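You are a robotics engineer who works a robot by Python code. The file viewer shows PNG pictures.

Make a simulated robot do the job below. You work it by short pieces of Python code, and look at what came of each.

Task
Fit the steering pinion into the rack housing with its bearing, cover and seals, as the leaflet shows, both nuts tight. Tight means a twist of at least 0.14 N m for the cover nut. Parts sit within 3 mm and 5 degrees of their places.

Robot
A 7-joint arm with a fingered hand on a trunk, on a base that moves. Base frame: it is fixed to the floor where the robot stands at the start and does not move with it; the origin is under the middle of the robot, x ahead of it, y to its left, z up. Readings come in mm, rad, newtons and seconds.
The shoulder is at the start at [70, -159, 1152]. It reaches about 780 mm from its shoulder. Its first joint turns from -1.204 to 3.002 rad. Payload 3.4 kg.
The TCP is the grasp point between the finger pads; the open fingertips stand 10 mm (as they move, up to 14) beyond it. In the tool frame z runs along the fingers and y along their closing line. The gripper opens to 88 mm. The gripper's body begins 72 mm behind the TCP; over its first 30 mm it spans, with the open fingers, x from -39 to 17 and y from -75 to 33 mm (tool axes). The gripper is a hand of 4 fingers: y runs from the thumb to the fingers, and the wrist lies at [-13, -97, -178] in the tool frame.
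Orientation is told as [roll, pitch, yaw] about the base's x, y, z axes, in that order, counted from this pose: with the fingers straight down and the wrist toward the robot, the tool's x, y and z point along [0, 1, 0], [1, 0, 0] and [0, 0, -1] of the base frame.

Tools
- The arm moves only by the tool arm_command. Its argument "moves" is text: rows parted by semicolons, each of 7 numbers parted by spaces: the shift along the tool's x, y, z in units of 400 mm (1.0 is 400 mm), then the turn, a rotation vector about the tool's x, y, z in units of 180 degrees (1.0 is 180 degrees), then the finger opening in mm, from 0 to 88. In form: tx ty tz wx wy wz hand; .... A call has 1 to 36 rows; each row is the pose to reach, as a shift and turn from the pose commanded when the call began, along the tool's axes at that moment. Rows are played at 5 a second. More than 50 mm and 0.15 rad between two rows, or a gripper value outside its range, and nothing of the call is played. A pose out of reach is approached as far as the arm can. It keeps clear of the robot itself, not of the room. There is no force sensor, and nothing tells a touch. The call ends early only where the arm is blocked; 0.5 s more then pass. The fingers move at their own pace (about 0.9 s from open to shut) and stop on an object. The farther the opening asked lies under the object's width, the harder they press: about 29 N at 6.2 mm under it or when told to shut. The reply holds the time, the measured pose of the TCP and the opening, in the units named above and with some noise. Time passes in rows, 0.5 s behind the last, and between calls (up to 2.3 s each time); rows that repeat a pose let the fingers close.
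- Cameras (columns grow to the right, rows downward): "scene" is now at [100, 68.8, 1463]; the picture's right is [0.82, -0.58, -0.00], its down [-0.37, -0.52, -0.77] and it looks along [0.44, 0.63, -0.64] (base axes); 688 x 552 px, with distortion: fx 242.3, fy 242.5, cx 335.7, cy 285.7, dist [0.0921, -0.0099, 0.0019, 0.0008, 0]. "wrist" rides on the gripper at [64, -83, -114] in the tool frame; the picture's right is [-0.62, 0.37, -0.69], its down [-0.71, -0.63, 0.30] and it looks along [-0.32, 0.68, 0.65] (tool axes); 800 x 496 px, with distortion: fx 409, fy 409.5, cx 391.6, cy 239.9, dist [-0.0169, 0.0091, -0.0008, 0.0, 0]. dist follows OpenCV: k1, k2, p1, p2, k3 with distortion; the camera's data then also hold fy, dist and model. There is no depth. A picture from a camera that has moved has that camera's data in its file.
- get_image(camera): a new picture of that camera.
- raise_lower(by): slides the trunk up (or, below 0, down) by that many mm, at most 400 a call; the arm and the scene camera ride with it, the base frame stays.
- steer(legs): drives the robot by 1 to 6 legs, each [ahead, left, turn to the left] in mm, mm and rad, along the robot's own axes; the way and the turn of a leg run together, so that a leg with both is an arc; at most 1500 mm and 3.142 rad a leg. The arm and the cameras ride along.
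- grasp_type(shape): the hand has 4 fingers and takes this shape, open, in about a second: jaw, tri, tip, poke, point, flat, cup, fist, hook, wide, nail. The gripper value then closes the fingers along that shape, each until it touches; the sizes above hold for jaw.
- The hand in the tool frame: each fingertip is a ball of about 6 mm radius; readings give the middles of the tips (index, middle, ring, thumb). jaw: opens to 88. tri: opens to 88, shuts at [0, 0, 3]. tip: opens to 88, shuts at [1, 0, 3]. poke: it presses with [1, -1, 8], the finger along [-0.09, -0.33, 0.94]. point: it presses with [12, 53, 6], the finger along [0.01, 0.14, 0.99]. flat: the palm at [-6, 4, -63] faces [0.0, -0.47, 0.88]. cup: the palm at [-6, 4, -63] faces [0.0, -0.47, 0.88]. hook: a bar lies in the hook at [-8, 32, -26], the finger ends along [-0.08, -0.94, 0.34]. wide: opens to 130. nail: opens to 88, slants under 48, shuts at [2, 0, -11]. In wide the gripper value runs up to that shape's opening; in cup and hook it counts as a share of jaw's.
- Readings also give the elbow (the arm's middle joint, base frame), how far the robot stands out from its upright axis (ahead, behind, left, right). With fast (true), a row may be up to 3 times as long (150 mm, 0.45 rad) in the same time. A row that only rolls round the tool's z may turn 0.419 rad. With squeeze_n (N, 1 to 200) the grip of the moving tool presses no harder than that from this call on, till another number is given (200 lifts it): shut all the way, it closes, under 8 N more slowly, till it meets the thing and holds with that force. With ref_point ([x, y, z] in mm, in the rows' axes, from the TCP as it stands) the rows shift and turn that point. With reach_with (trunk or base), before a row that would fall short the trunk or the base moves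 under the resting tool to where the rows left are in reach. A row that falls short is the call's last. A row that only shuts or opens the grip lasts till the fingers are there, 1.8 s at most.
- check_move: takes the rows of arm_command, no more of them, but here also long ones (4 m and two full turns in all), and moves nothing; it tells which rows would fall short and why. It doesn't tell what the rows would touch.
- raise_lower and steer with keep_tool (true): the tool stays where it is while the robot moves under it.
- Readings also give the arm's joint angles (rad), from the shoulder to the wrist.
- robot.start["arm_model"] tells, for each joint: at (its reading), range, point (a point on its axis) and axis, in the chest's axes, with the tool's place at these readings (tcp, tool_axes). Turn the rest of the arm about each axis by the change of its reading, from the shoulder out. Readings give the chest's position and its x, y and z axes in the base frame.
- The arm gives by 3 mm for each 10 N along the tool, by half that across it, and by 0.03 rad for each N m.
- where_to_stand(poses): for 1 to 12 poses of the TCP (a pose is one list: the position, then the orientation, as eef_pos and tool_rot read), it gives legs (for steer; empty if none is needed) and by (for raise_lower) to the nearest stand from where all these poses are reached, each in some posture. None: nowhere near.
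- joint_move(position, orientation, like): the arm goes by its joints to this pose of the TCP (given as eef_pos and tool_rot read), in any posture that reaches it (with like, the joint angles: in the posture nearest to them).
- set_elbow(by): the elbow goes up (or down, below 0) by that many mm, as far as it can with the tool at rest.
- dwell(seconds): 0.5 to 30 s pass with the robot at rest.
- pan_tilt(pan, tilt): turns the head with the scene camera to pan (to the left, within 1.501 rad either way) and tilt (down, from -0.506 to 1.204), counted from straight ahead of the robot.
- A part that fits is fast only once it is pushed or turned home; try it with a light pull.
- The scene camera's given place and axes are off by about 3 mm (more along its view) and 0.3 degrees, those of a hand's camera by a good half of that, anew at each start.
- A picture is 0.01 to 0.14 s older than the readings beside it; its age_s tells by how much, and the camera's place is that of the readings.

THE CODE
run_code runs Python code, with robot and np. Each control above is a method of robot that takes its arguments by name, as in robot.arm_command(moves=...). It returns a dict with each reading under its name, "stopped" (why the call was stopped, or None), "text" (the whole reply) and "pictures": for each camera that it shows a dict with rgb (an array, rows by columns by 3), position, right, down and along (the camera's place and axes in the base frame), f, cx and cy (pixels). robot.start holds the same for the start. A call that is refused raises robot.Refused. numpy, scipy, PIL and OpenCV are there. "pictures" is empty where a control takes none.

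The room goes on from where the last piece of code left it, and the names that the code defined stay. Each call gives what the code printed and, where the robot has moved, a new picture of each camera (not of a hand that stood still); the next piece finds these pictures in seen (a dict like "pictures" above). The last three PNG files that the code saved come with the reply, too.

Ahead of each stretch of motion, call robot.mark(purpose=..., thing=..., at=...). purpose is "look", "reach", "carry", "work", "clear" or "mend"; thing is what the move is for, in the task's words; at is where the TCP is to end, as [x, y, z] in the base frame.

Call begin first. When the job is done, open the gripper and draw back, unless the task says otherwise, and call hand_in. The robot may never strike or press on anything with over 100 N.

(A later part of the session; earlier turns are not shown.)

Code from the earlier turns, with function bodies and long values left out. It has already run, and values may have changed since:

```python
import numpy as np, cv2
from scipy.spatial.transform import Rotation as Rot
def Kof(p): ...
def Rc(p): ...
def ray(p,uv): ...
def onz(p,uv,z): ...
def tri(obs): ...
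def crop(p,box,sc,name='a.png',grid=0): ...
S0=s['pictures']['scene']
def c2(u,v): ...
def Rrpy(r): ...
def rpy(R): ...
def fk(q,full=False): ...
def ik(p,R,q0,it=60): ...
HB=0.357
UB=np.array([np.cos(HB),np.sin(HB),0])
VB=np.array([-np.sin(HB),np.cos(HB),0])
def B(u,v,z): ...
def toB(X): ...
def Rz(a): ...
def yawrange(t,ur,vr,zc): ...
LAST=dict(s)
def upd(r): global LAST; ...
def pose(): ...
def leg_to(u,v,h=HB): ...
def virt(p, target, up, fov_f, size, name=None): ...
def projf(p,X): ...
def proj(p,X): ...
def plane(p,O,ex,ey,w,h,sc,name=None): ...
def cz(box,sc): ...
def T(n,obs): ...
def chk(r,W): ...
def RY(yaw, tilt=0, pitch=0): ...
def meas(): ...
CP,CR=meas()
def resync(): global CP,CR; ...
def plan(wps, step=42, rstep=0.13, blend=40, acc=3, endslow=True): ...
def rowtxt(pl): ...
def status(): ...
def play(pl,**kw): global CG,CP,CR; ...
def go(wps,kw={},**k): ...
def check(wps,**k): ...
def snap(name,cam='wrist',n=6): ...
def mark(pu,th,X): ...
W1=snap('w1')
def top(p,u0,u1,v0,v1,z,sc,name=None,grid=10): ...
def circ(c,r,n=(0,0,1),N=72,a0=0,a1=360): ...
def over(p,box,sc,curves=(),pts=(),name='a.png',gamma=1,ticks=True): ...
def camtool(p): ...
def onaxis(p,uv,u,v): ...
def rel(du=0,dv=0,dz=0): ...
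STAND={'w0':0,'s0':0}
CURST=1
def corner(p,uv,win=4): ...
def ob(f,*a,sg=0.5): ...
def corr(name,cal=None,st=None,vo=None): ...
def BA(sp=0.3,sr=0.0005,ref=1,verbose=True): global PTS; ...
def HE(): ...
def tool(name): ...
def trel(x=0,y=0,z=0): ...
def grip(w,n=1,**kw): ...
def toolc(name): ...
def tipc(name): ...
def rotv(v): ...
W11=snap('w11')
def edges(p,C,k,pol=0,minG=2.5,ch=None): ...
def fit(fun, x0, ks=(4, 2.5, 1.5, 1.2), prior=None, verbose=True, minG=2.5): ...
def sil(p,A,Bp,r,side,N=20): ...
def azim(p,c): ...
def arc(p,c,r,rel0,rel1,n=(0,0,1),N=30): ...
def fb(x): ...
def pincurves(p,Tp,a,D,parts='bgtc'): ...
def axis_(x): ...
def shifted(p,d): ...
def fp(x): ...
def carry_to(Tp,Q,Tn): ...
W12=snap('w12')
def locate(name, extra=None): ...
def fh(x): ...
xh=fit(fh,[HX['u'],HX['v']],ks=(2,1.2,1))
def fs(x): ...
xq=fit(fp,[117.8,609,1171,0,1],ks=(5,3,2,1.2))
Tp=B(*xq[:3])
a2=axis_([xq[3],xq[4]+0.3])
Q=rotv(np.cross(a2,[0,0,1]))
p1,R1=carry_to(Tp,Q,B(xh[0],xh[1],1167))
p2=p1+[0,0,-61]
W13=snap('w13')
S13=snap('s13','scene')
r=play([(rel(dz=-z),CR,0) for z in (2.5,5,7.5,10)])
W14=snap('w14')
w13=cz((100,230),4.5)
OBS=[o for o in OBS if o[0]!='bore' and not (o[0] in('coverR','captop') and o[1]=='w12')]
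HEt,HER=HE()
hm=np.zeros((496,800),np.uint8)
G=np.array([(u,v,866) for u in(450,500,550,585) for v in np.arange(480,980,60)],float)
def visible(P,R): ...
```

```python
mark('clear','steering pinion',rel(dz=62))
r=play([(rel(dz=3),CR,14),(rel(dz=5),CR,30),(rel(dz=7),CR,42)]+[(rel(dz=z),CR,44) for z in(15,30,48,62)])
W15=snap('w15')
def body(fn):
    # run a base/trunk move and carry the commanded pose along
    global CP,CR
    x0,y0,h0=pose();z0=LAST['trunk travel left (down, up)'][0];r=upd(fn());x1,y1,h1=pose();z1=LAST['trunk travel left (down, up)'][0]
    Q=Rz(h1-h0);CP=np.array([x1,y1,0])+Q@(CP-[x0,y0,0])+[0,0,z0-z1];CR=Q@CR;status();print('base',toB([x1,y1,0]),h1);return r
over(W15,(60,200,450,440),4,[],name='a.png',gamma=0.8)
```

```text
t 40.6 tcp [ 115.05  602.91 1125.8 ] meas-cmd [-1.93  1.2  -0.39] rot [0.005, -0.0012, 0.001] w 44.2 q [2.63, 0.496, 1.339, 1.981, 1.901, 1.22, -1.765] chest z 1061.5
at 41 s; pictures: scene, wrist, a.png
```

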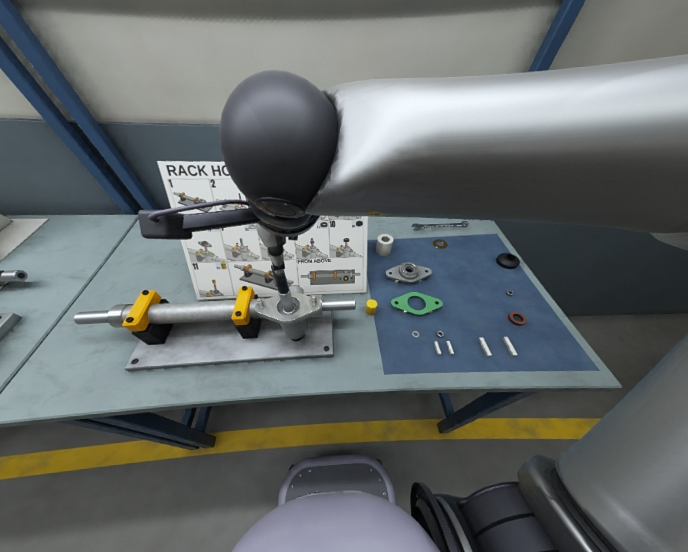

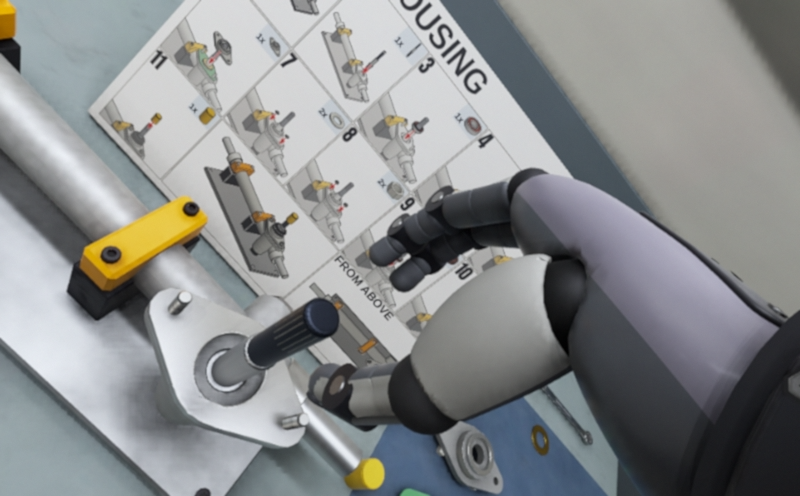

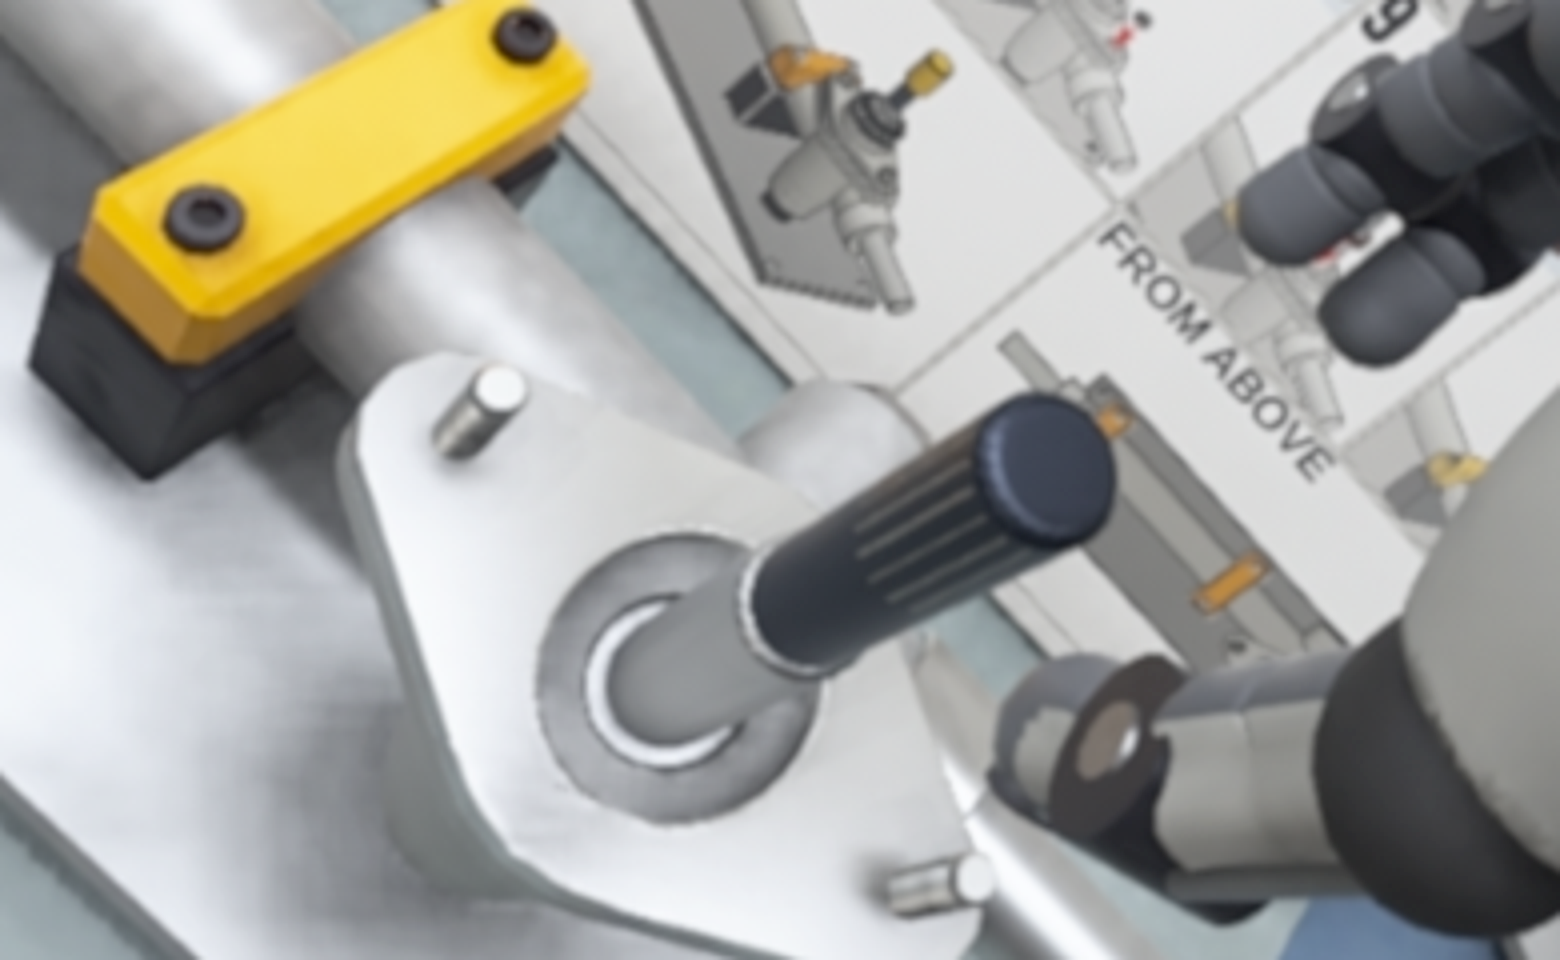

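```python
w15=cz((60,200),4)
ob('studL','w15',w15(501,388),sg=0.4);ob('studR','w15',w15(974,877),sg=0.4);ob('clampF','w15',w15(205,214),sg=0.7);ob('clampB','w15',w15(526,32),sg=0.7)
ob('shim','w15',(540.3,439.7),sg=0.7);ob('leafbl','w15',corner(W15,(88,112)),sg=0.7)
mark('look','bearing',B(420,620,1260))
r=body(lambda:robot.raise_lower(by=135))
r=body(lambda:robot.steer(legs=[leg_to(-172,615)]));print(r['text'])
check([(B(420,620,1260),RY(15,0,10),44)])
```

```text
t 42.9 tcp [ 114.23  602.15 1260.6 ] meas-cmd [-2.75  0.44 -0.59] rot [0.0037, -0.0007, 0.002] w 44.2 q [2.644, 0.494, 1.325, 1.983, 1.909, 1.21, -1.768] chest z 1197.2
base [-262.4   539.52    0.  ] 0.359
t 44.8 tcp [ 204.92  676.76 1260.9 ] meas-cmd [-2.39 -3.28 -0.29] rot [0.0059, -0.0007, 0.0051] w 44.2 q [2.642, 0.494, 1.326, 1.983, 1.909, 1.21, -1.768] chest z 1196.4
base [-172.32  619.37    0.  ] 0.355
t: 44.8
eef_pos: [467.3, 767.2, 1260.9]
tool_rot: [0.126, -0.037, 0.494]
gripper_width: 44.2
shape: tri
fingertips: [[6.7, 28.1, 3.3], [-7.2, 28.6, 3.4], [-21.4, -6.1, -46.6], [-0.1, -28.9, 1.8]]
joint angles: [2.642, 0.494, 1.326, 1.983, 1.909, 1.21, -1.768]
elbow: [410.6, 396.8, 1421.1]
trunk travel left (down, up): [-820.0, 20.0]
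robot x, y, heading: [133.9, 581.6, 0.355]
stands out: [438.0, 243.0, 255.0, 332.0]
chest position: [132.8, 575.8, 1196.4]
chest axes: [[0.9379, 0.3468, 0.0002], [-0.3468, 0.9379, 0.0011], [0.0002, -0.0011, 1.0]]
head pan, tilt: [-0.049, 0.901]
8 rows: every row is in reach
fingertips at the last pose, as now bent (base frame): [[706.0, 808.0, 1252.0], [714.0, 797.0, 1252.0], [702.0, 771.0, 1307.0], [665.0, 770.0, 1262.0]]
at 45 s; pictures: scene, wrist
```

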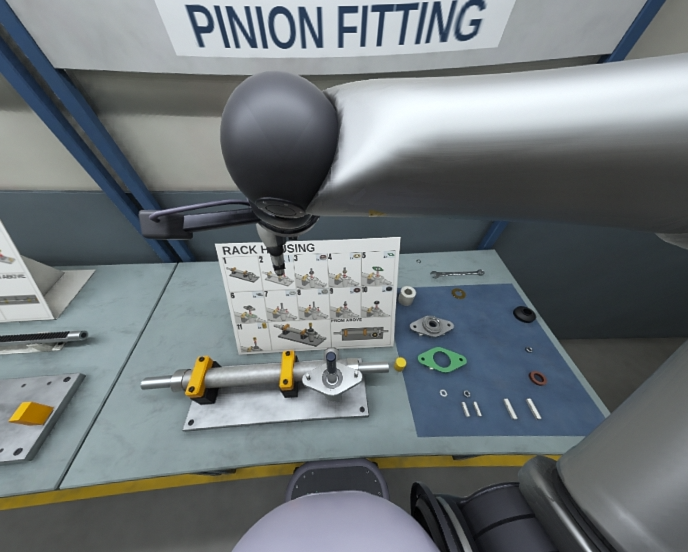

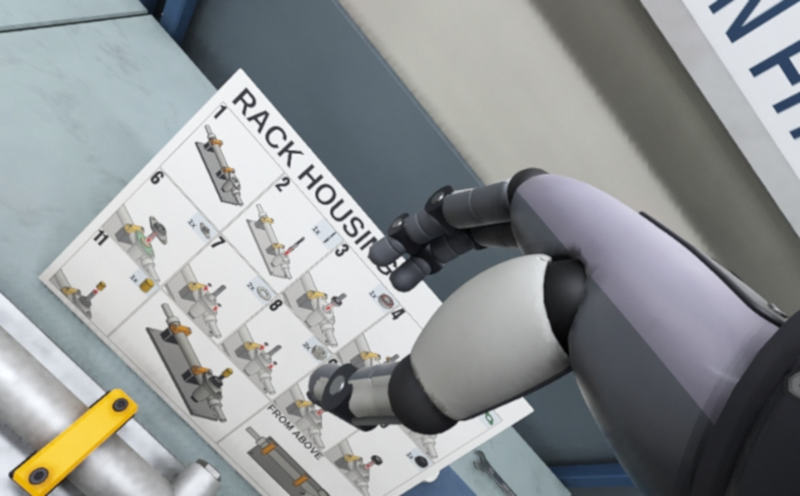

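```python
def snap2(n):
    STAND['w'+n]=CURST;STAND['s'+n]=CURST
    return snap('w'+n),snap('s'+n,'scene')
CURST=2
W16,S16=snap2('16')
def sync(name,typ=(-2.2,0.8,-0.5)):
    global CP,CR
    P=(tool(name)[0]+meas()[0])/2;CP=P-(typ[0]*UB+typ[1]*VB+np.array([0,0,typ[2]]))
    e=Rot.from_matrix(tool(name)[1]@CR.T).as_rotvec();CR=Rz(e[2])@CR
sync('w16')
mark('look','bearing',B(420,620,1260))
r=go([(B(420,620,1260),RY(15,0,10),44)])
W17,S17=snap2('17')
```

```text
t 47.0 tcp [ 420.1   619.55 1259.6 ] meas-cmd [ 0.1  -0.45 -0.4 ] rot [0.0021, 0.0021, 0.0007] w 44.2 q [2.196, 0.155, 1.276, 0.833, 1.972, 1.415, -2.751] chest z 1196.6
at 47 s; pictures: scene, wrist
```

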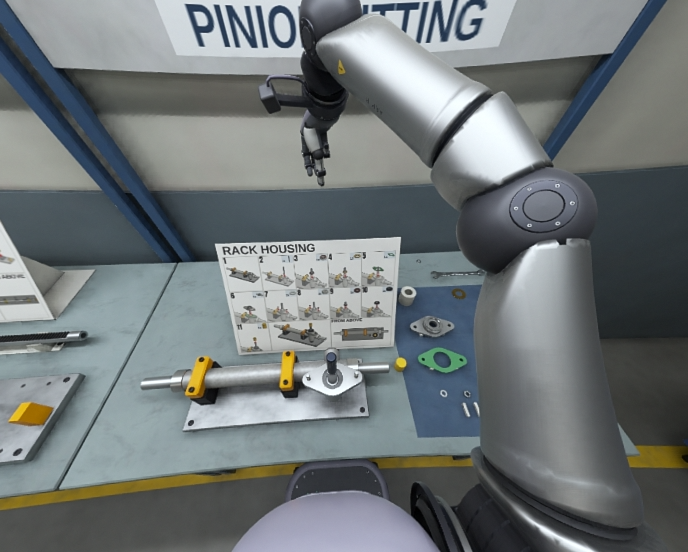

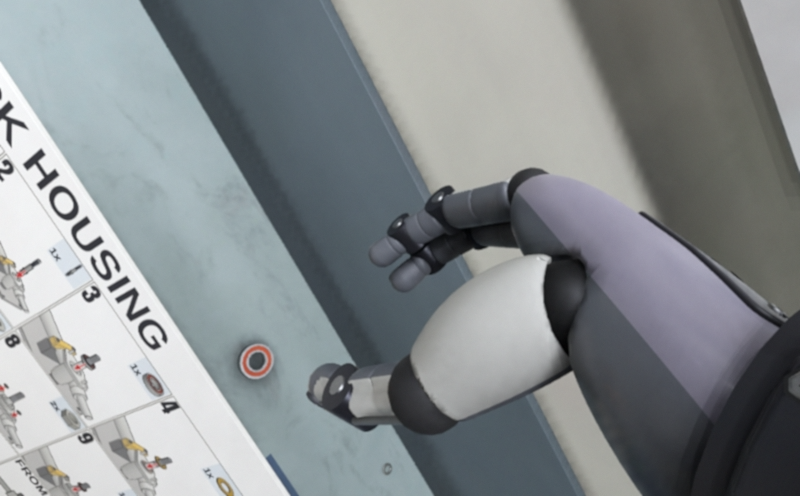

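```python
c=corr('w17');print(toB(onz(c,(257,361),873)),toB(onz(c,(387.5,469),862)),toB(onz(c,(270,453),861)))
top(c,400,620,250,700,873,3.5,'a.png',20)
crop(S0,(340,215,420,300),12,'b.png')
crop(S17,(0,220,130,340),8,'c.png')
```

```text
[480.43 532.93 873.  ] [553.14 280.28 862.  ] [437.51 427.65 861.  ]
at 47 s; pictures: a.png, b.png, c.png
```

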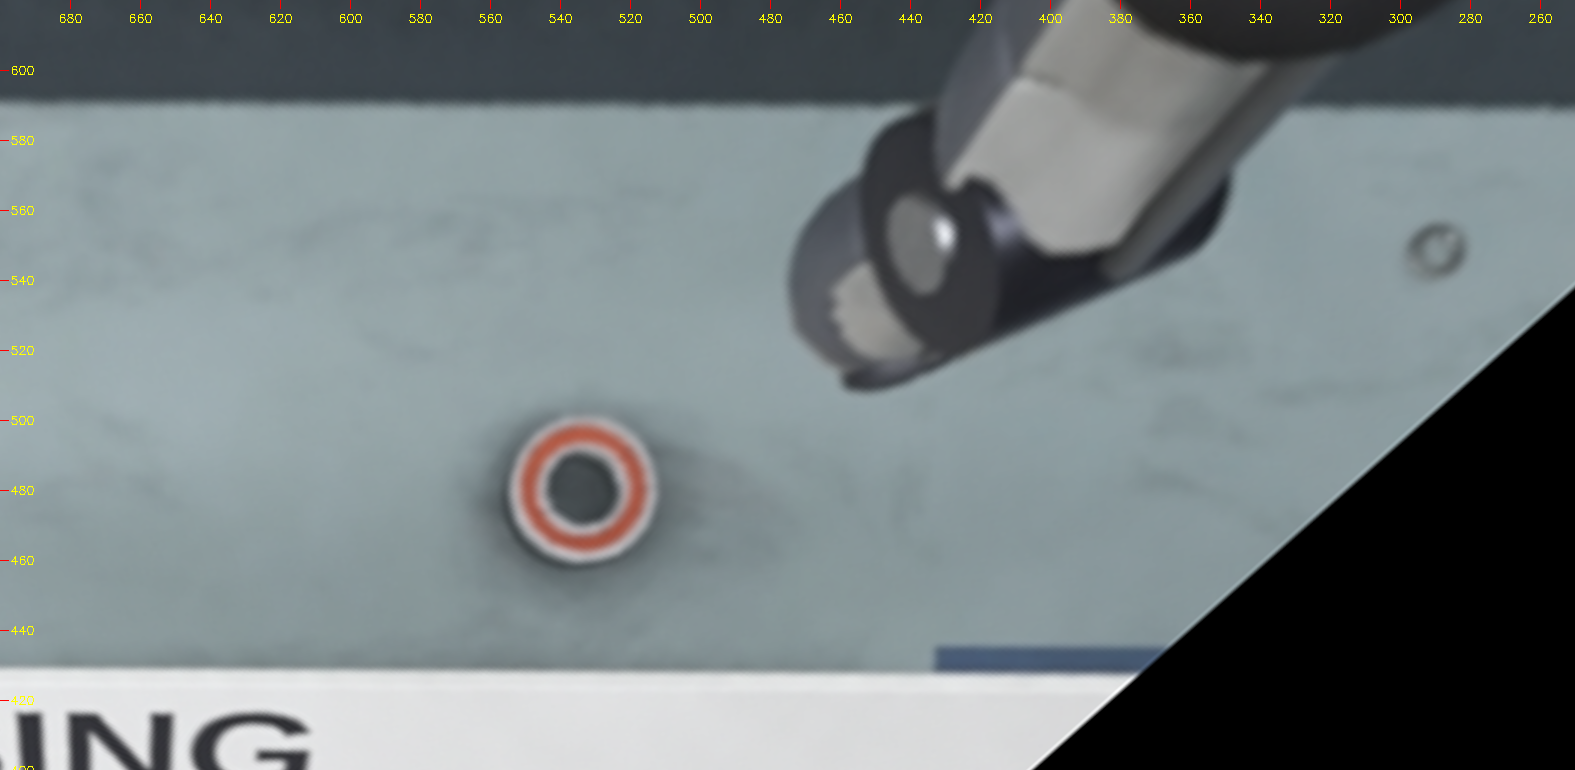

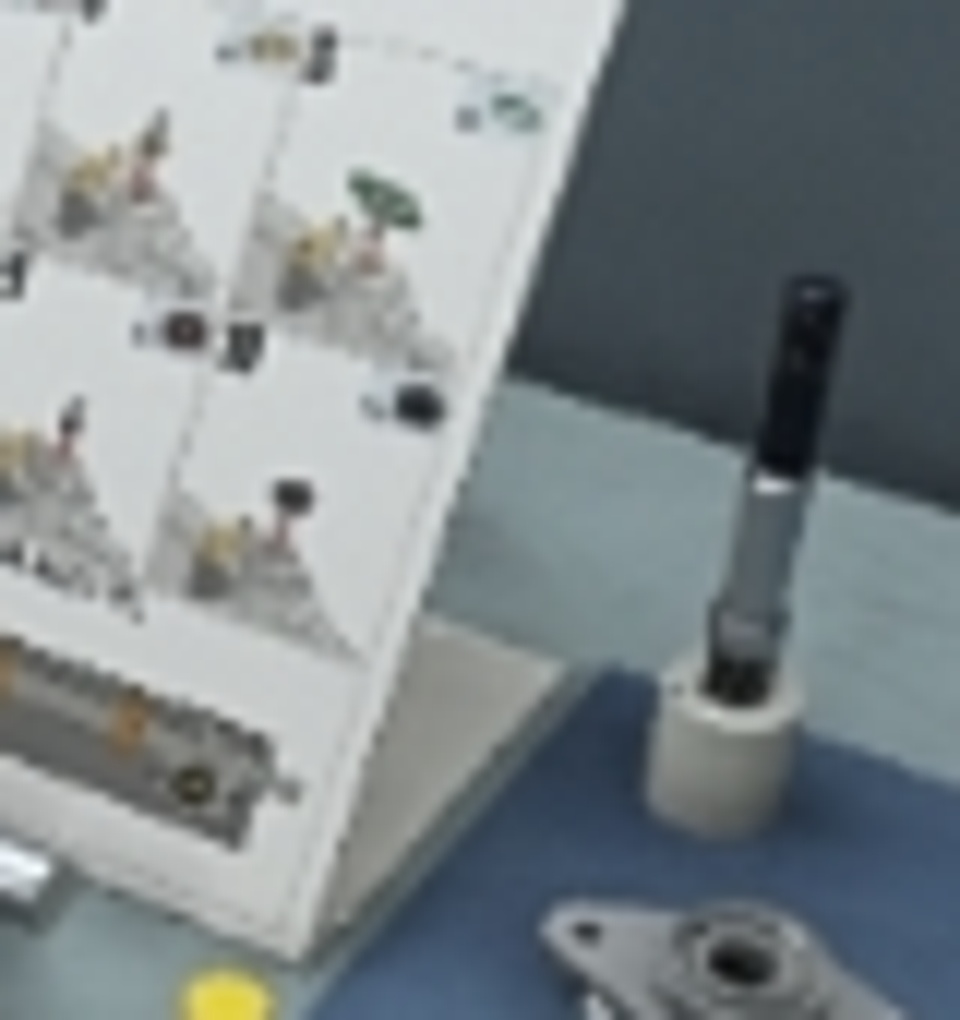

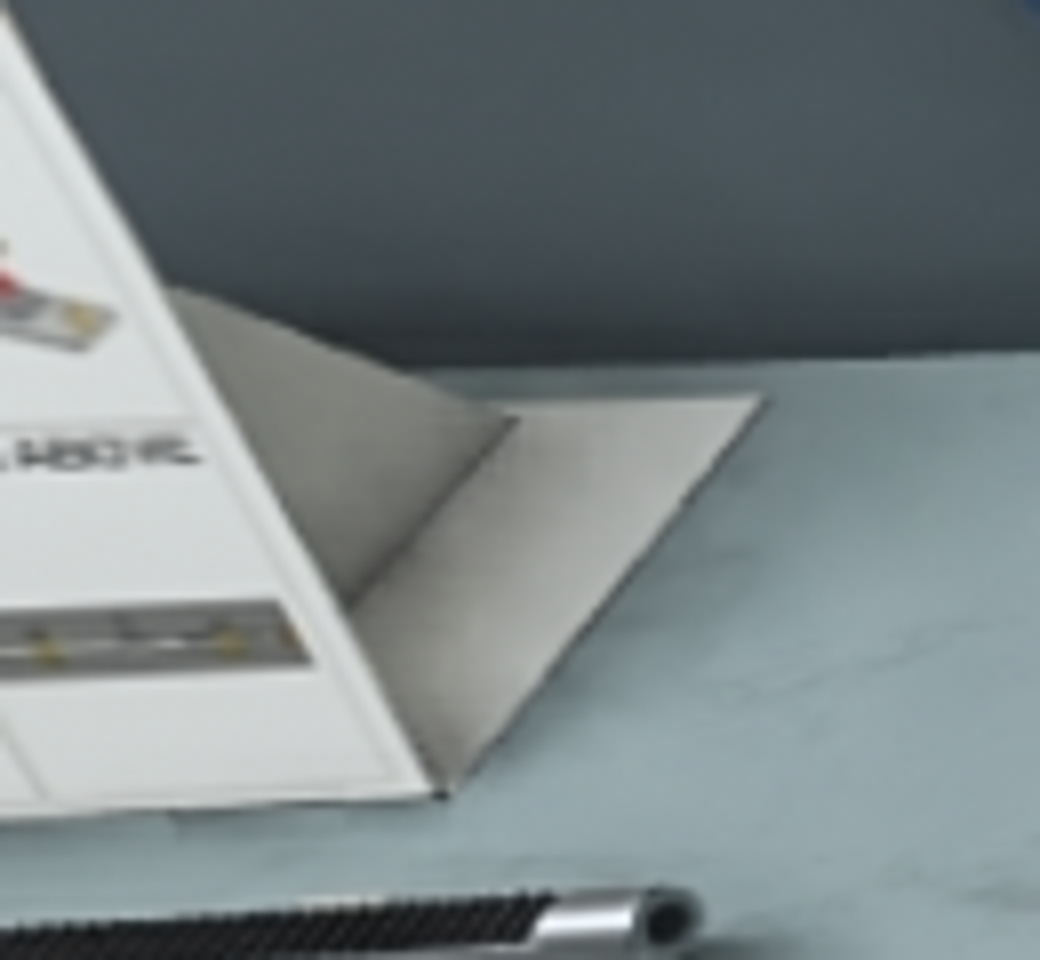

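```python
def wts(poses):
    r=robot.where_to_stand(poses=[[float(a) for a in np.r_[p,rpy(R)]] for p,R in poses]);return r
def after(legs):
    x,y,h=pose()
    for a,l,t in legs:
        k=1 if abs(t)<1e-6 else np.sin(t/2)/(t/2);d=Rz(h+t/2)@np.array([a,l,0])*k;x+=d[0];y+=d[1];h+=t
    return toB([x,y,0])[:2],np.degrees(h-HB)
for ps in ([(B(480,533,868),RY(20,33))],[(B(552,281,866),RY(-20))],[(B(480,533,868),RY(40,33)),(B(552,281,866),RY(0))],[(B(580,700,900),RY(0))],[(B(620,400,870),RY(60))]):
    r=wts(ps);print(r['text'].replace('\n',' | '));
    if r.get('legs') is not None: print(after(r['legs']))
# check the sign of the tilt: world up in tool axes
print(RY(0,33).T@[0,0,1])
```

```text
legs: [[75.0, -75.0, 0.0]] | by: -100.0
(array([-97.37, 544.19]), np.float64(-0.11459155902616475))
legs: [[150.0, -150.0, 0.0]] | by: 0.0
(array([-22.52, 469.04]), np.float64(-0.11459155902616475))
legs: [[150.0, -75.0, 0.0], [0.0, 0.0, 0.262]] | by: 0.0
(array([-22.37, 544.04]), np.float64(14.896902673401405))
legs: [[150.0, 150.0, 0.0]] | by: 0.0
(array([-21.92, 769.03]), np.float64(-0.11459155902616475))
legs: [[150.0, -150.0, 0.0], [0.0, 0.0, 0.262]] | by: -100.0
(array([-22.52, 469.04]), np.float64(14.896902673401405))
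[ 0.54  0.   -0.84]
at 47 s; pictures: scene, wrist
```

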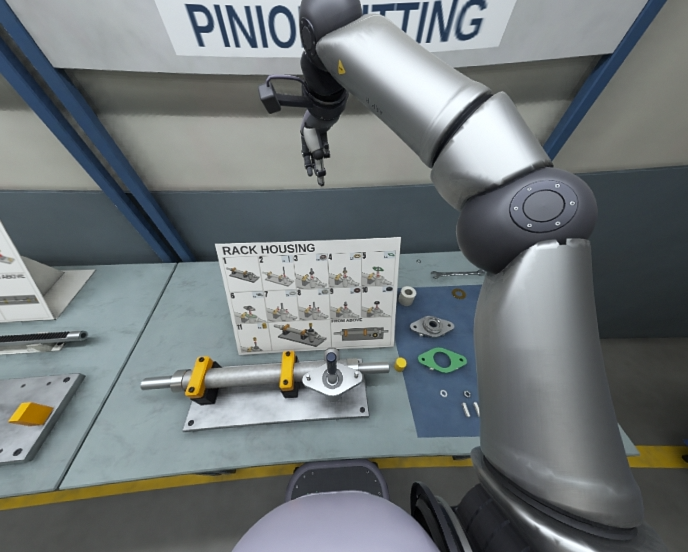

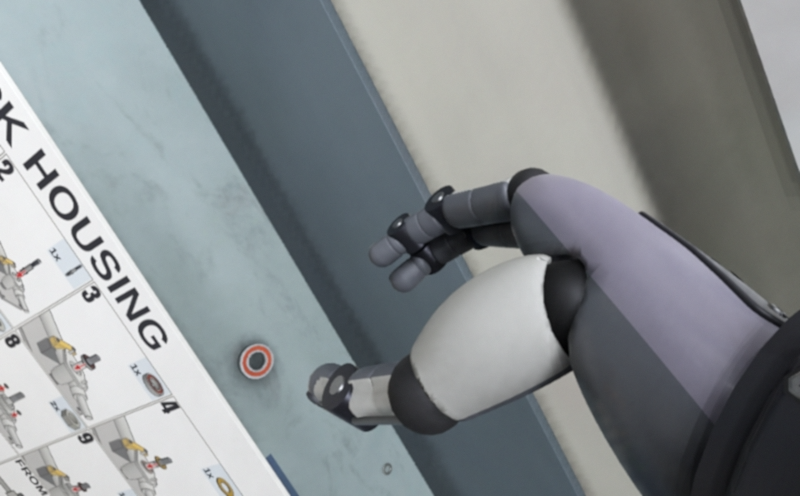

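```python
def seg(a,b,r,n=8): return [(np.array(a)+(np.array(b)-np.array(a))*t,r) for t in np.linspace(0,1,n)]
def handballs(P,R,w=50):
    L=[]
    for a,b,r in [((-11,-40,-95),(-11,10,-80),30),((-13,-60,-120),(-13,-97,-178),42),((64,-83,-120),(70,-95,-135),24),((64,-90,-135),(10,-70,-130),15),
                  ((5,w/2+6,0),(5,w/2+25,-50),9),((0,-w/2-6,0),(0,-w/2-22,-40),9),((0,-45,-45),(0,-45,-85),20),((-20,30,-45),(-20,10,-45),14)]:
        L+=seg(P+R@a,P+R@b,r,4)
    return L
def armballs(q,base):
    x,R,P,A=fk(q,True);Q=Rz(base[3]);W=lambda X:Q@X+base[:3]
    return seg(W(P[1]),W(P[3]),58)+seg(W(P[3]),W(P[5]),50,10)+[(W(P[5]),52)],W(x),Q@R
def dtri(X,a,b,c):
    n=np.cross(b-a,c-a);n/=np.linalg.norm(n);Y=X-n*((X-a)@n)
    if all(np.cross(q-p,Y-p)@n>=0 for p,q in((a,b),(b,c),(c,a))): return abs((X-a)@n)
    return min(np.linalg.norm(X-(p+(q-p)*np.clip((X-p)@(q-p)/((q-p)@(q-p)),0,1))) for p,q in((a,b),(b,c),(c,a)))
A_=lambda *a:np.array(a,float)
TRIS=[(A_(232,437,863),A_(384,437,1127),A_(384,857,1127)),(A_(232,437,863),A_(384,857,1127),A_(234,857,863)),(A_(232,521,863),A_(422,521,863),A_(335,521,1040))]
def dseg(X,p,q): return np.linalg.norm(X-(p+(q-p)*np.clip((X-p)@(q-p)/((q-p)@(q-p)),0,1)))
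def clear(L):
    dl=min(min(dtri(X,*t) for t in TRIS)-r for X,r in L)
    do=min(min(dseg(X,A_(388,367,861),A_(388,367,895))-23,dseg(X,A_(118,609,900),A_(118,609,1095))-10,dseg(X,A_(284,280,880),A_(284,360,880))-25)-r for X,r in L)
    return round(dl),round(do)
def ikreg(P,R,base,q0=(2.2,.6,1.2,1.2,1.8,1.1,-2.4)):
    Q=Rz(base[3]);return ik(Q.T@(P-base[:3]),Q.T@R,q0,80)
def RB(*a): return Rz(-HB)@RY(*a)
for base in [A_(-170,430,1063,0),A_(-170,370,1063,0),A_(-170,400,1120,0),A_(-190,400,1063,.3)]:
  print(base)
  for yw,tl,pt in[(0,33,0),(15,33,0),(30,33,0),(15,45,0),(30,45,0)]:
    P=A_(480,533,868);R=RB(yw,tl,pt);q,e=ikreg(P,R,base);L,x,Rx=armballs(q,base)
    print('  ',yw,tl,pt,'err',round(e*300,1),q,'arm',clear(L),'hand',clear(handballs(P,R)))
```

```text
[-170.  430. 1063.    0.]
   0 33 0 err 0.0 [ 1.74  0.22  1.08  1.16  1.55  0.43 -1.83] arm (-4, 54) hand (12, 51)
   15 33 0 err 0.0 [ 1.57  0.23  1.36  0.96  1.92  0.58 -2.63] arm (28, 49) hand (20, 48)
   30 33 0 err 34.6 [ 1.35  0.17  1.85  0.75  1.75  0.91 -3.  ] arm (54, 39) hand (23, 58)
   15 45 0 err 0.0 [ 1.45  0.27  1.51  0.92  2.12  0.56 -2.83] arm (56, 21) hand (20, 26)
   30 45 0 err 30.9 [ 1.18  0.13  2.27  0.77  1.55  1.03 -3.  ] arm (62, 23) hand (23, 45)
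[-170.  370. 1063.    0.]
   0 33 0 err 0.0 [ 1.71  0.03  1.09  0.98  1.58  0.47 -1.81] arm (-3, 54) hand (12, 51)
   15 33 0 err 0.0 [ 1.55  0.03  1.37  0.76  1.91  0.6  -2.6 ] arm (29, 48) hand (20, 48)
   30 33 0 err 25.1 [ 1.39 -0.02  1.83  0.58  1.74  0.86 -3.  ] arm (49, 43) hand (23, 58)
   15 45 0 err 0.0 [ 1.42  0.08  1.56  0.75  2.01  0.57 -2.76] arm (58, 21) hand (20, 26)
   30 45 0 err 30.7 [ 1.28  0.01  2.05  0.64  1.72  0.89 -3.  ] arm (68, 25) hand (23, 45)
[-170.  400. 1120.    0.]
   0 33 0 err 0.0 [ 1.62  0.08  1.03  1.    1.48  0.36 -1.76] arm (-5, 54) hand (12, 51)
   15 33 0 err 0.0 [ 1.44  0.09  1.37  0.78  1.92  0.52 -2.7 ] arm (25, 49) hand (20, 48)
   30 33 0 err 48.6 [ 1.28  0.1   1.79  0.67  1.73  0.78 -3.  ] arm (57, 45) hand (23, 58)
   15 45 0 err 0.0 [ 1.27  0.11  1.68  0.71  1.98  0.57 -2.93] arm (52, 21) hand (20, 26)
   30 45 0 err 61.0 [ 1.05  0.06  2.35  0.69  1.39  0.96 -3.  ] arm (75, 17) hand (23, 45)
[-190.   400.  1063.     0.3]
   0 33 0 err 0.0 [ 1.82  0.55  0.98  1.31  1.37  0.44 -1.61] arm (-2, 54) hand (12, 51)
   15 33 0 err 0.0 [ 1.65  0.59  1.24  1.14  1.86  0.5  -2.46] arm (31, 49) hand (20, 48)
   30 33 0 err 0.0 [ 1.32  0.49  1.93  0.87  1.74  0.9  -3.  ] arm (53, 42) hand (23, 58)
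   15 45 0 err 0.0 [ 1.5   0.65  1.42  1.11  2.08  0.46 -2.69] arm (61, 21) hand (20, 26)
   30 45 0 err 13.1 [ 1.12  0.43  2.38  0.86  1.57  1.02 -3.  ] arm (71, 19) hand (23, 45)
at 47 s; pictures: none, as the robot has not moved
```

```python
def basev():
    x,y,h=pose();b=toB(LAST['chest position']);return A_(b[0],b[1],b[2],h-HB)
def sim(wps,w=50,show=False,**k):
    q=np.array(LAST['joint angles']);base=basev();out=[]
    for p,R,g in plan(wps,**k):
        P=toB(p);Rb=Rz(-HB)@R;q,e=ikreg(P,Rb,base,q);L,x,Rx=armballs(q,base);hb=handballs(P,Rb,g)
        out.append((*clear(L),*clear(hb),round(min(X[2]-r for X,r in L)-861),round(e*300)))
        if show: print(P,out[-1],q)
    o=np.array(out);print('min clear arm(leaf,obj) hand(leaf,obj) armz',o[:,:5].min(0),'ikerr',o[:,5].max(),'q',q)
mark('reach','bearing',B(480,410,990))
r=body(lambda:robot.steer(legs=[leg_to(-178,415,HB+0.12)]))
r=upd(robot.grasp_type(shape='tip'));CG=88;print(r['fingertips'],r['stands out'])
CURST=3
W18,S18=snap2('18');sync('w18',(0,0,-.5))
wp=[(B(478,410,1125),RY(15,38),62)]
sim(wp);check(wp)
```

```text
t 49.0 tcp [ 409.14  488.31 1257.2 ] meas-cmd [ 1.71  3.99 -2.8 ] rot [0.0047, 0.0022, 0.0023] w 44.2 q [2.196, 0.155, 1.276, 0.831, 1.972, 1.415, -2.751] chest z 1196.7
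base [-180.23  411.      0.  ] 0.478
[[0.0, 49.0, 1.8], [-8.2, -3.1, -36.4], [-21.4, -6.1, -46.6], [-0.8, -51.0, 1.1]] [649.0, 240.0, 266.0, 254.0]
min clear arm(leaf,obj) hand(leaf,obj) armz [162 301  47 207 278] ikerr 0 q [ 1.78  0.69  1.41  1.15  2.14  0.8  -2.77]
8 rows: every row is in reach
fingertips at the last pose, as now bent (base frame): [[856.0, 643.0, 1123.0], [831.0, 588.0, 1148.0], [838.0, 573.0, 1148.0], [776.0, 585.0, 1123.0]]
at 50 s; pictures: scene, wrist
```

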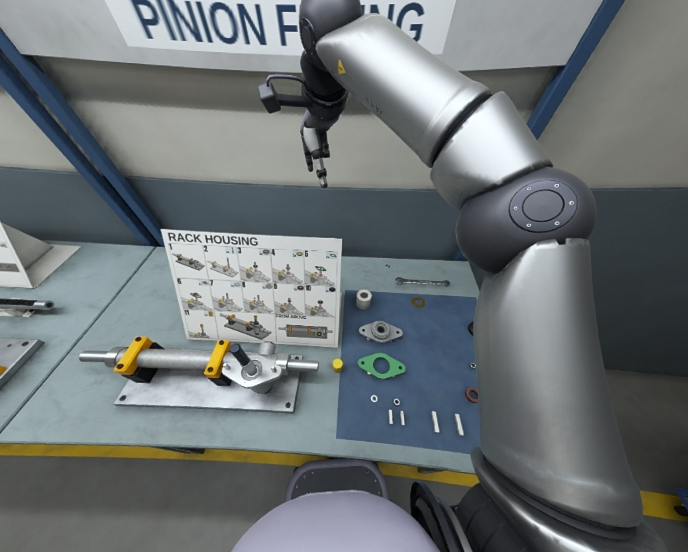

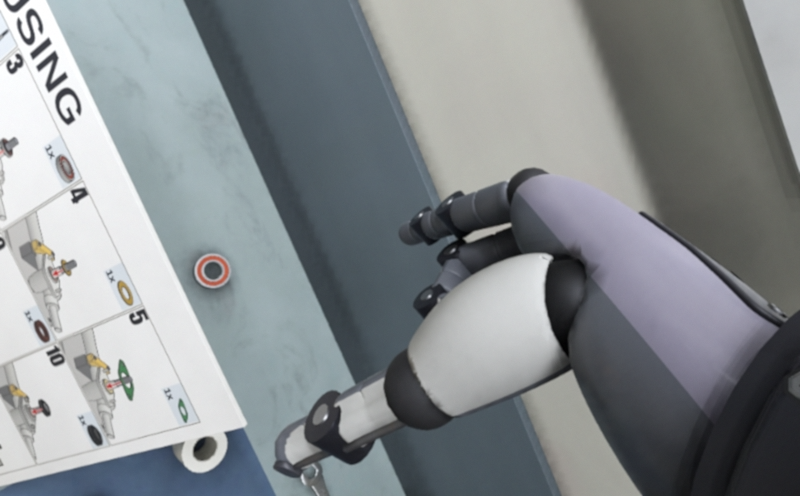

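```python
r=go([(B(445,425,1215),RY(17,15,4),75),(B(478,410,1125),RY(15,38),62)],blend=40)
r=body(lambda:robot.raise_lower(by=-125))
W19,S19=snap2('19');print(LAST['fingertips'])
```

```text
t 53.0 tcp [ 477.87  411.02 1124.  ] meas-cmd [-0.13  1.02 -1.  ] rot [0.0046, -0.0016, 0.0002] w 60.7 q [1.777, 0.689, 1.417, 1.157, 2.128, 0.794, -2.756] chest z 1197.1
t 54.9 tcp [478.52 411.63 999.4 ] meas-cmd [ 0.52  1.63 -0.6 ] rot [0.003, -0.0028, 0.0032] w 60.7 q [1.794, 0.684, 1.386, 1.155, 2.157, 0.785, -2.765] chest z 1071.9
base [-180.3   410.81    0.  ] 0.478
[[0.0, 36.8, 3.3], [-8.5, -3.0, -39.9], [-21.0, -5.6, -45.3], [0.5, -37.6, 2.8]]
at 55 s; pictures: scene, wrist
```

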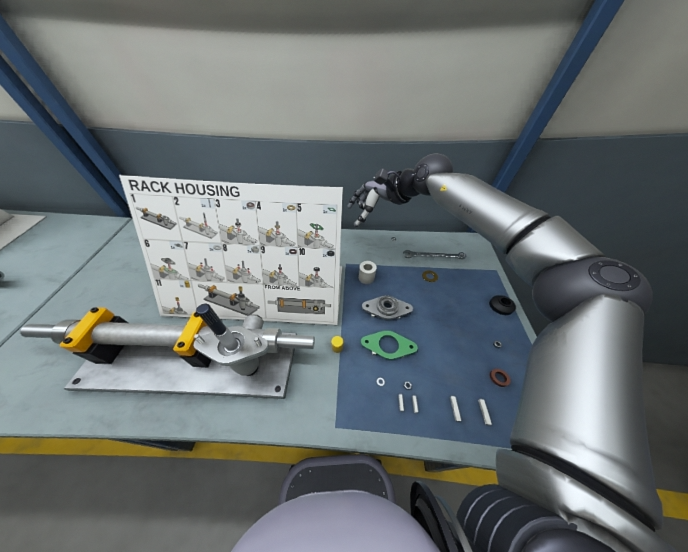

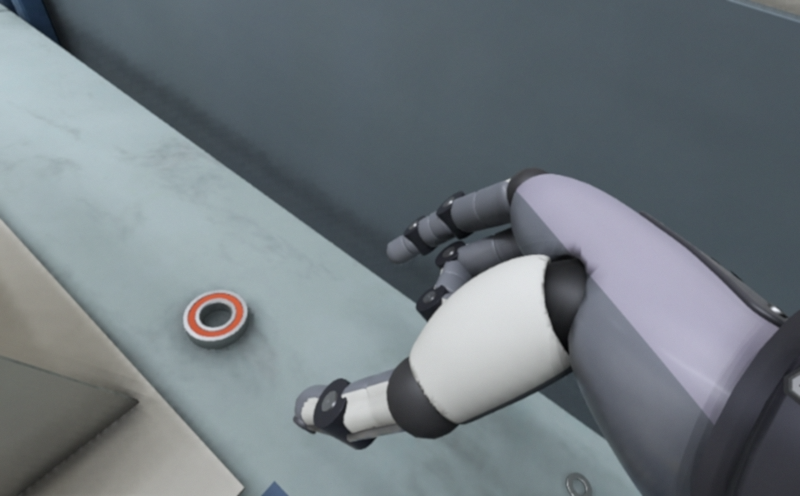

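```python
c=corr('w19');g0=toB(onz(c,(139,402),864));print('gusset foot',g0,toB(onz(c,(0,489),864)))
o,d=ray(c,(0,357));k=(g0[1]-toB(o)[1])/(d@VB);g1=toB(o+k*d);print('gusset edge',g1)
def fbear(views):
    return lambda x:sum([[(p,circ(B(*x[:3]),x[3]),0),(p,circ(B(*x[:3]),x[4]),0)] for p in views],[])
for n in('w17','w18','w19'):
    c=corr(n);X=toB(onz(c,{'w17':(257,361),'w18':(212.5,270.5),'w19':(215,315.5)}[n],873))
    x=fit(lambda x:fbear([c])(np.r_[x[:2],873,x[2:]]),[X[0],X[1],18.5,13],ks=(2,1.2,1))
    ob('bearing',n,proj(c,B(x[0],x[1],873))[0],sg=0.3)
ob('washer2','w17',(387.5,469),'w19',(578,485),sg=0.6);ob('matbl','w17',(270,453),'w19',corner(W19,(275,481)),sg=0.7);ob('standcorner','w19',corner(W19,(244,488)),sg=0.6);ob('leaftr','w18',corner(W18,(247,424)),sg=0.7)
s19=lambda *a:a
ob('washer2','s19',(394.3,238.5));ob('shim','s19',(429.7,276),sg=0.7)
BA(sp=0.7,sr=0.001)
c=corr('w19');over(c,(160,270,280,370),8,[circ(PTS['bearing'],21),circ(PTS['bearing'],10.3),circ(PTS['bearing']-[0,0,12],21)],name='a.png')
```

```text
gusset foot [414.03 518.58 864.  ] [347.61 527.88 864.  ]
gusset edge [386.33 518.58 960.46]
fit [480.578, 533.458, 17.666, 13.558] n [(72, 72), (72, 72)] med 0.11 sd [0.06, 0.07, 0.06, 0.06]
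fit [478.182, 532.909, 17.727, 13.597] n [(72, 72), (72, 72)] med 0.02 sd [0.06, 0.06, 0.06, 0.06]
fit [479.397, 532.039, 17.963, 13.29] n [(72, 72), (72, 72)] med 0.11 sd [0.04, 0.04, 0.04, 0.04]
cost 40.583322661446985 386
{'w': [-0.8407, 0.4391, 0.9381, -0.0007, -0.0017, 0.0002], 's': [1.6461, -5.5971, -4.6944, 0.0013, -0.0019, 0.0066]} [0.9874, 0.9277, 1.2073, 0.0014, 0.0014, 0.0013] {0: [-0.1902, -0.786, -0.0013], 2: [-0.4539, -0.7515, 0.0002], 3: [0.3541, 0.5896, -0.0004]}
bearing [479.65 532.77 871.97] | benchbr [591.54  -1.31 860.74] | captop [177.78 434.77 893.04] | clampB [186.91 709.11 962.56] | clampF [124.38 709.18 963.99] | coverL [284.46 367.99 875.8 ] | coverR [283.83 272.32 876.69] | gasketL [192.51 369.91 869.86] | leafbl [234.65 856.46 865.7 ] | leafbr [231.74 437.83 866.  ] | leaftr [ 382.77  436.63 1126.07] | matbl [436.5  426.72 861.14] | matbr [434.18  17.23 861.07] | matfl [ 27.37 430.16 861.08] | matfr [ 24.92  20.11 861.  ] | nut2 [211.58  90.13 865.59] | pintop [ 387.99  366.49 1047.19] | platescrew [ 81.45 544.54 875.47] | seal [139.88 111.68 867.61] | shim [401.71 195.21 861.95] | standcorner [423.58 436.17 863.91] | studL [ 118.43  657.44 1011.81] | studR [ 117.5   561.56 1012.67] | washer2 [551.77 280.55 861.58] | 
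[('leafbr', 'w11', [-2.0, -0.5])]
at 55 s; pictures: a.png
```

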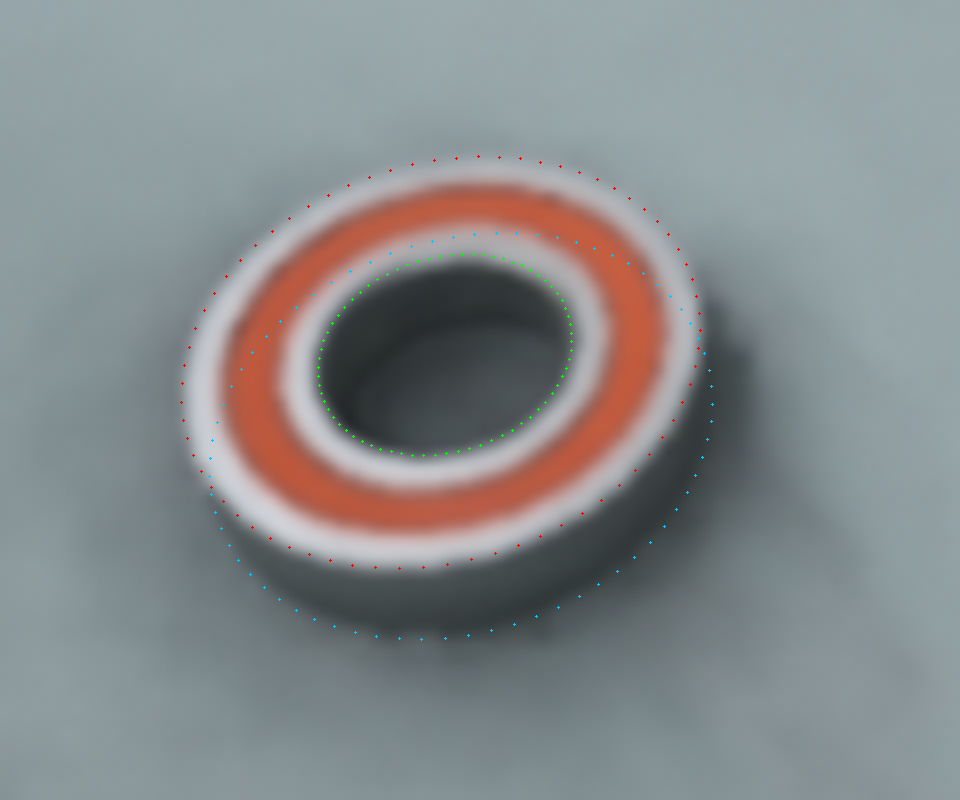

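```python
TRIS[2]=(A_(232,519,863),A_(414,519,863),A_(353,519,1074))
Rg=RY(20,38);gp=np.array([0.3,0,3.2])
Pg=B(479.65,532.8,868)-Rg@gp
wp=[(Pg+[0,0,60]-20*VB,Rg,60),(Pg+[0,0,24],Rg,60),(Pg,Rg,60)]
sim(wp,blend=20,show=True,step=25);check(wp,blend=20)
```

```text
[478.15 416.39 995.58] (113, 177, 44, 89, 153, 0) [ 1.78  0.67  1.38  1.15  2.15  0.78 -2.77]
[478.46 429.17 986.74] (101, 165, 34, 87, 153, 0) [ 1.77  0.64  1.38  1.14  2.15  0.76 -2.77]
[478.92 448.33 973.49] (86, 147, 20, 87, 153, 0) [ 1.74  0.6   1.38  1.12  2.15  0.73 -2.77]
[479.37 467.5  960.23] (72, 130, 8, 88, 153, 0) [ 1.71  0.55  1.39  1.09  2.15  0.71 -2.78]
[479.83 486.67 946.98] (60, 115, 5, 88, 153, 0) [ 1.67  0.49  1.4   1.04  2.15  0.7  -2.8 ]
[480.24 505.14 932.83] (52, 100, 12, 80, 152, 0) [ 1.63  0.44  1.41  0.99  2.14  0.68 -2.82]
[480.4  519.48 914.54] (48, 83, 22, 70, 134, 0) [ 1.6   0.39  1.41  0.96  2.13  0.66 -2.83]
[480.4  529.38 893.54] (46, 63, 31, 59, 113, 0) [ 1.55  0.36  1.42  0.92  2.12  0.63 -2.85]
[480.4  530.73 878.11] (49, 48, 26, 48, 97, 0) [ 1.51  0.35  1.44  0.9   2.11  0.62 -2.86]
[480.4  530.73 870.34] (50, 41, 24, 43, 90, 0) [ 1.49  0.34  1.46  0.89  2.1   0.62 -2.88]
min clear arm(leaf,obj) hand(leaf,obj) armz [46 41  5 43 90] ikerr 0 q [ 1.49  0.34  1.46  0.89  2.1   0.62 -2.88]
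7 rows: every row is in reach
fingertips at the last pose, as now bent (base frame): [[804.0, 754.0, 868.0], [795.0, 703.0, 897.0], [801.0, 690.0, 893.0], [748.0, 706.0, 868.0]]
at 55 s; pictures: scene, wrist
```

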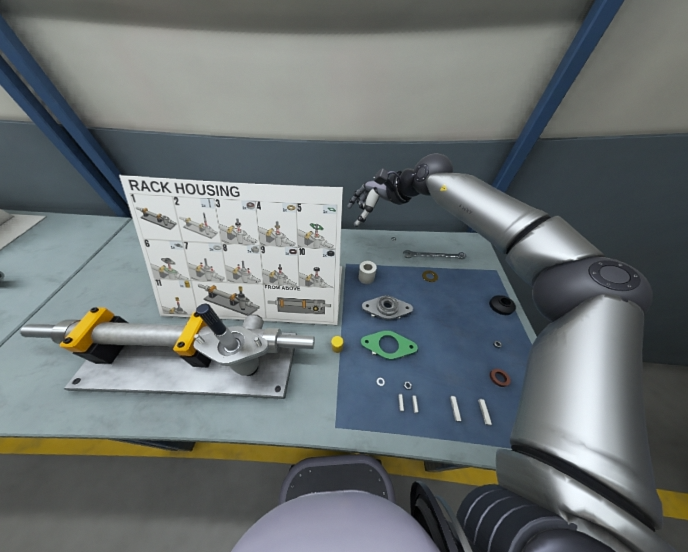

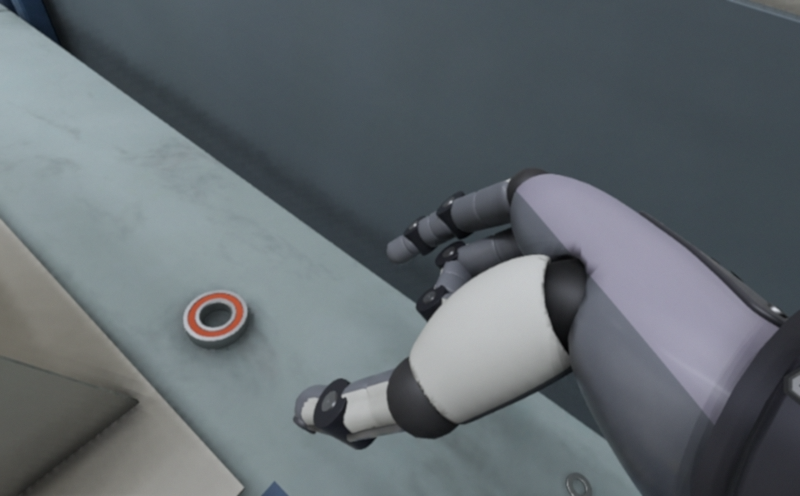

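```python
wp=[(B(485,425,905),RY(19,38),60),(Pg+[0,0,22],Rg,60)]
sim(wp,blend=35,step=32)
mark('reach','bearing',Pg)
r=go(wp,blend=35,step=32)
W20,S20=snap2('20')
c=corr('w20');over(c,(250,220,470,440),5,[circ(PTS['bearing'],17.8),circ(PTS['bearing'],13.4)]+tipc('w20'),name='a.png')
```

```text
min clear arm(leaf,obj) hand(leaf,obj) armz [ 45  62  30  43 112] ikerr 0 q [ 1.57  0.35  1.37  0.92  2.18  0.61 -2.87]
t 57.8 tcp [480.44 532.37 891.9 ] meas-cmd [ 0.03  1.64 -0.44] rot [0.0025, -0.0018, -0.0061] w 60.3 q [1.555, 0.347, 1.41, 0.916, 2.129, 0.62, -2.841] chest z 1072.2
at 58 s; pictures: scene, wrist, a.png
```

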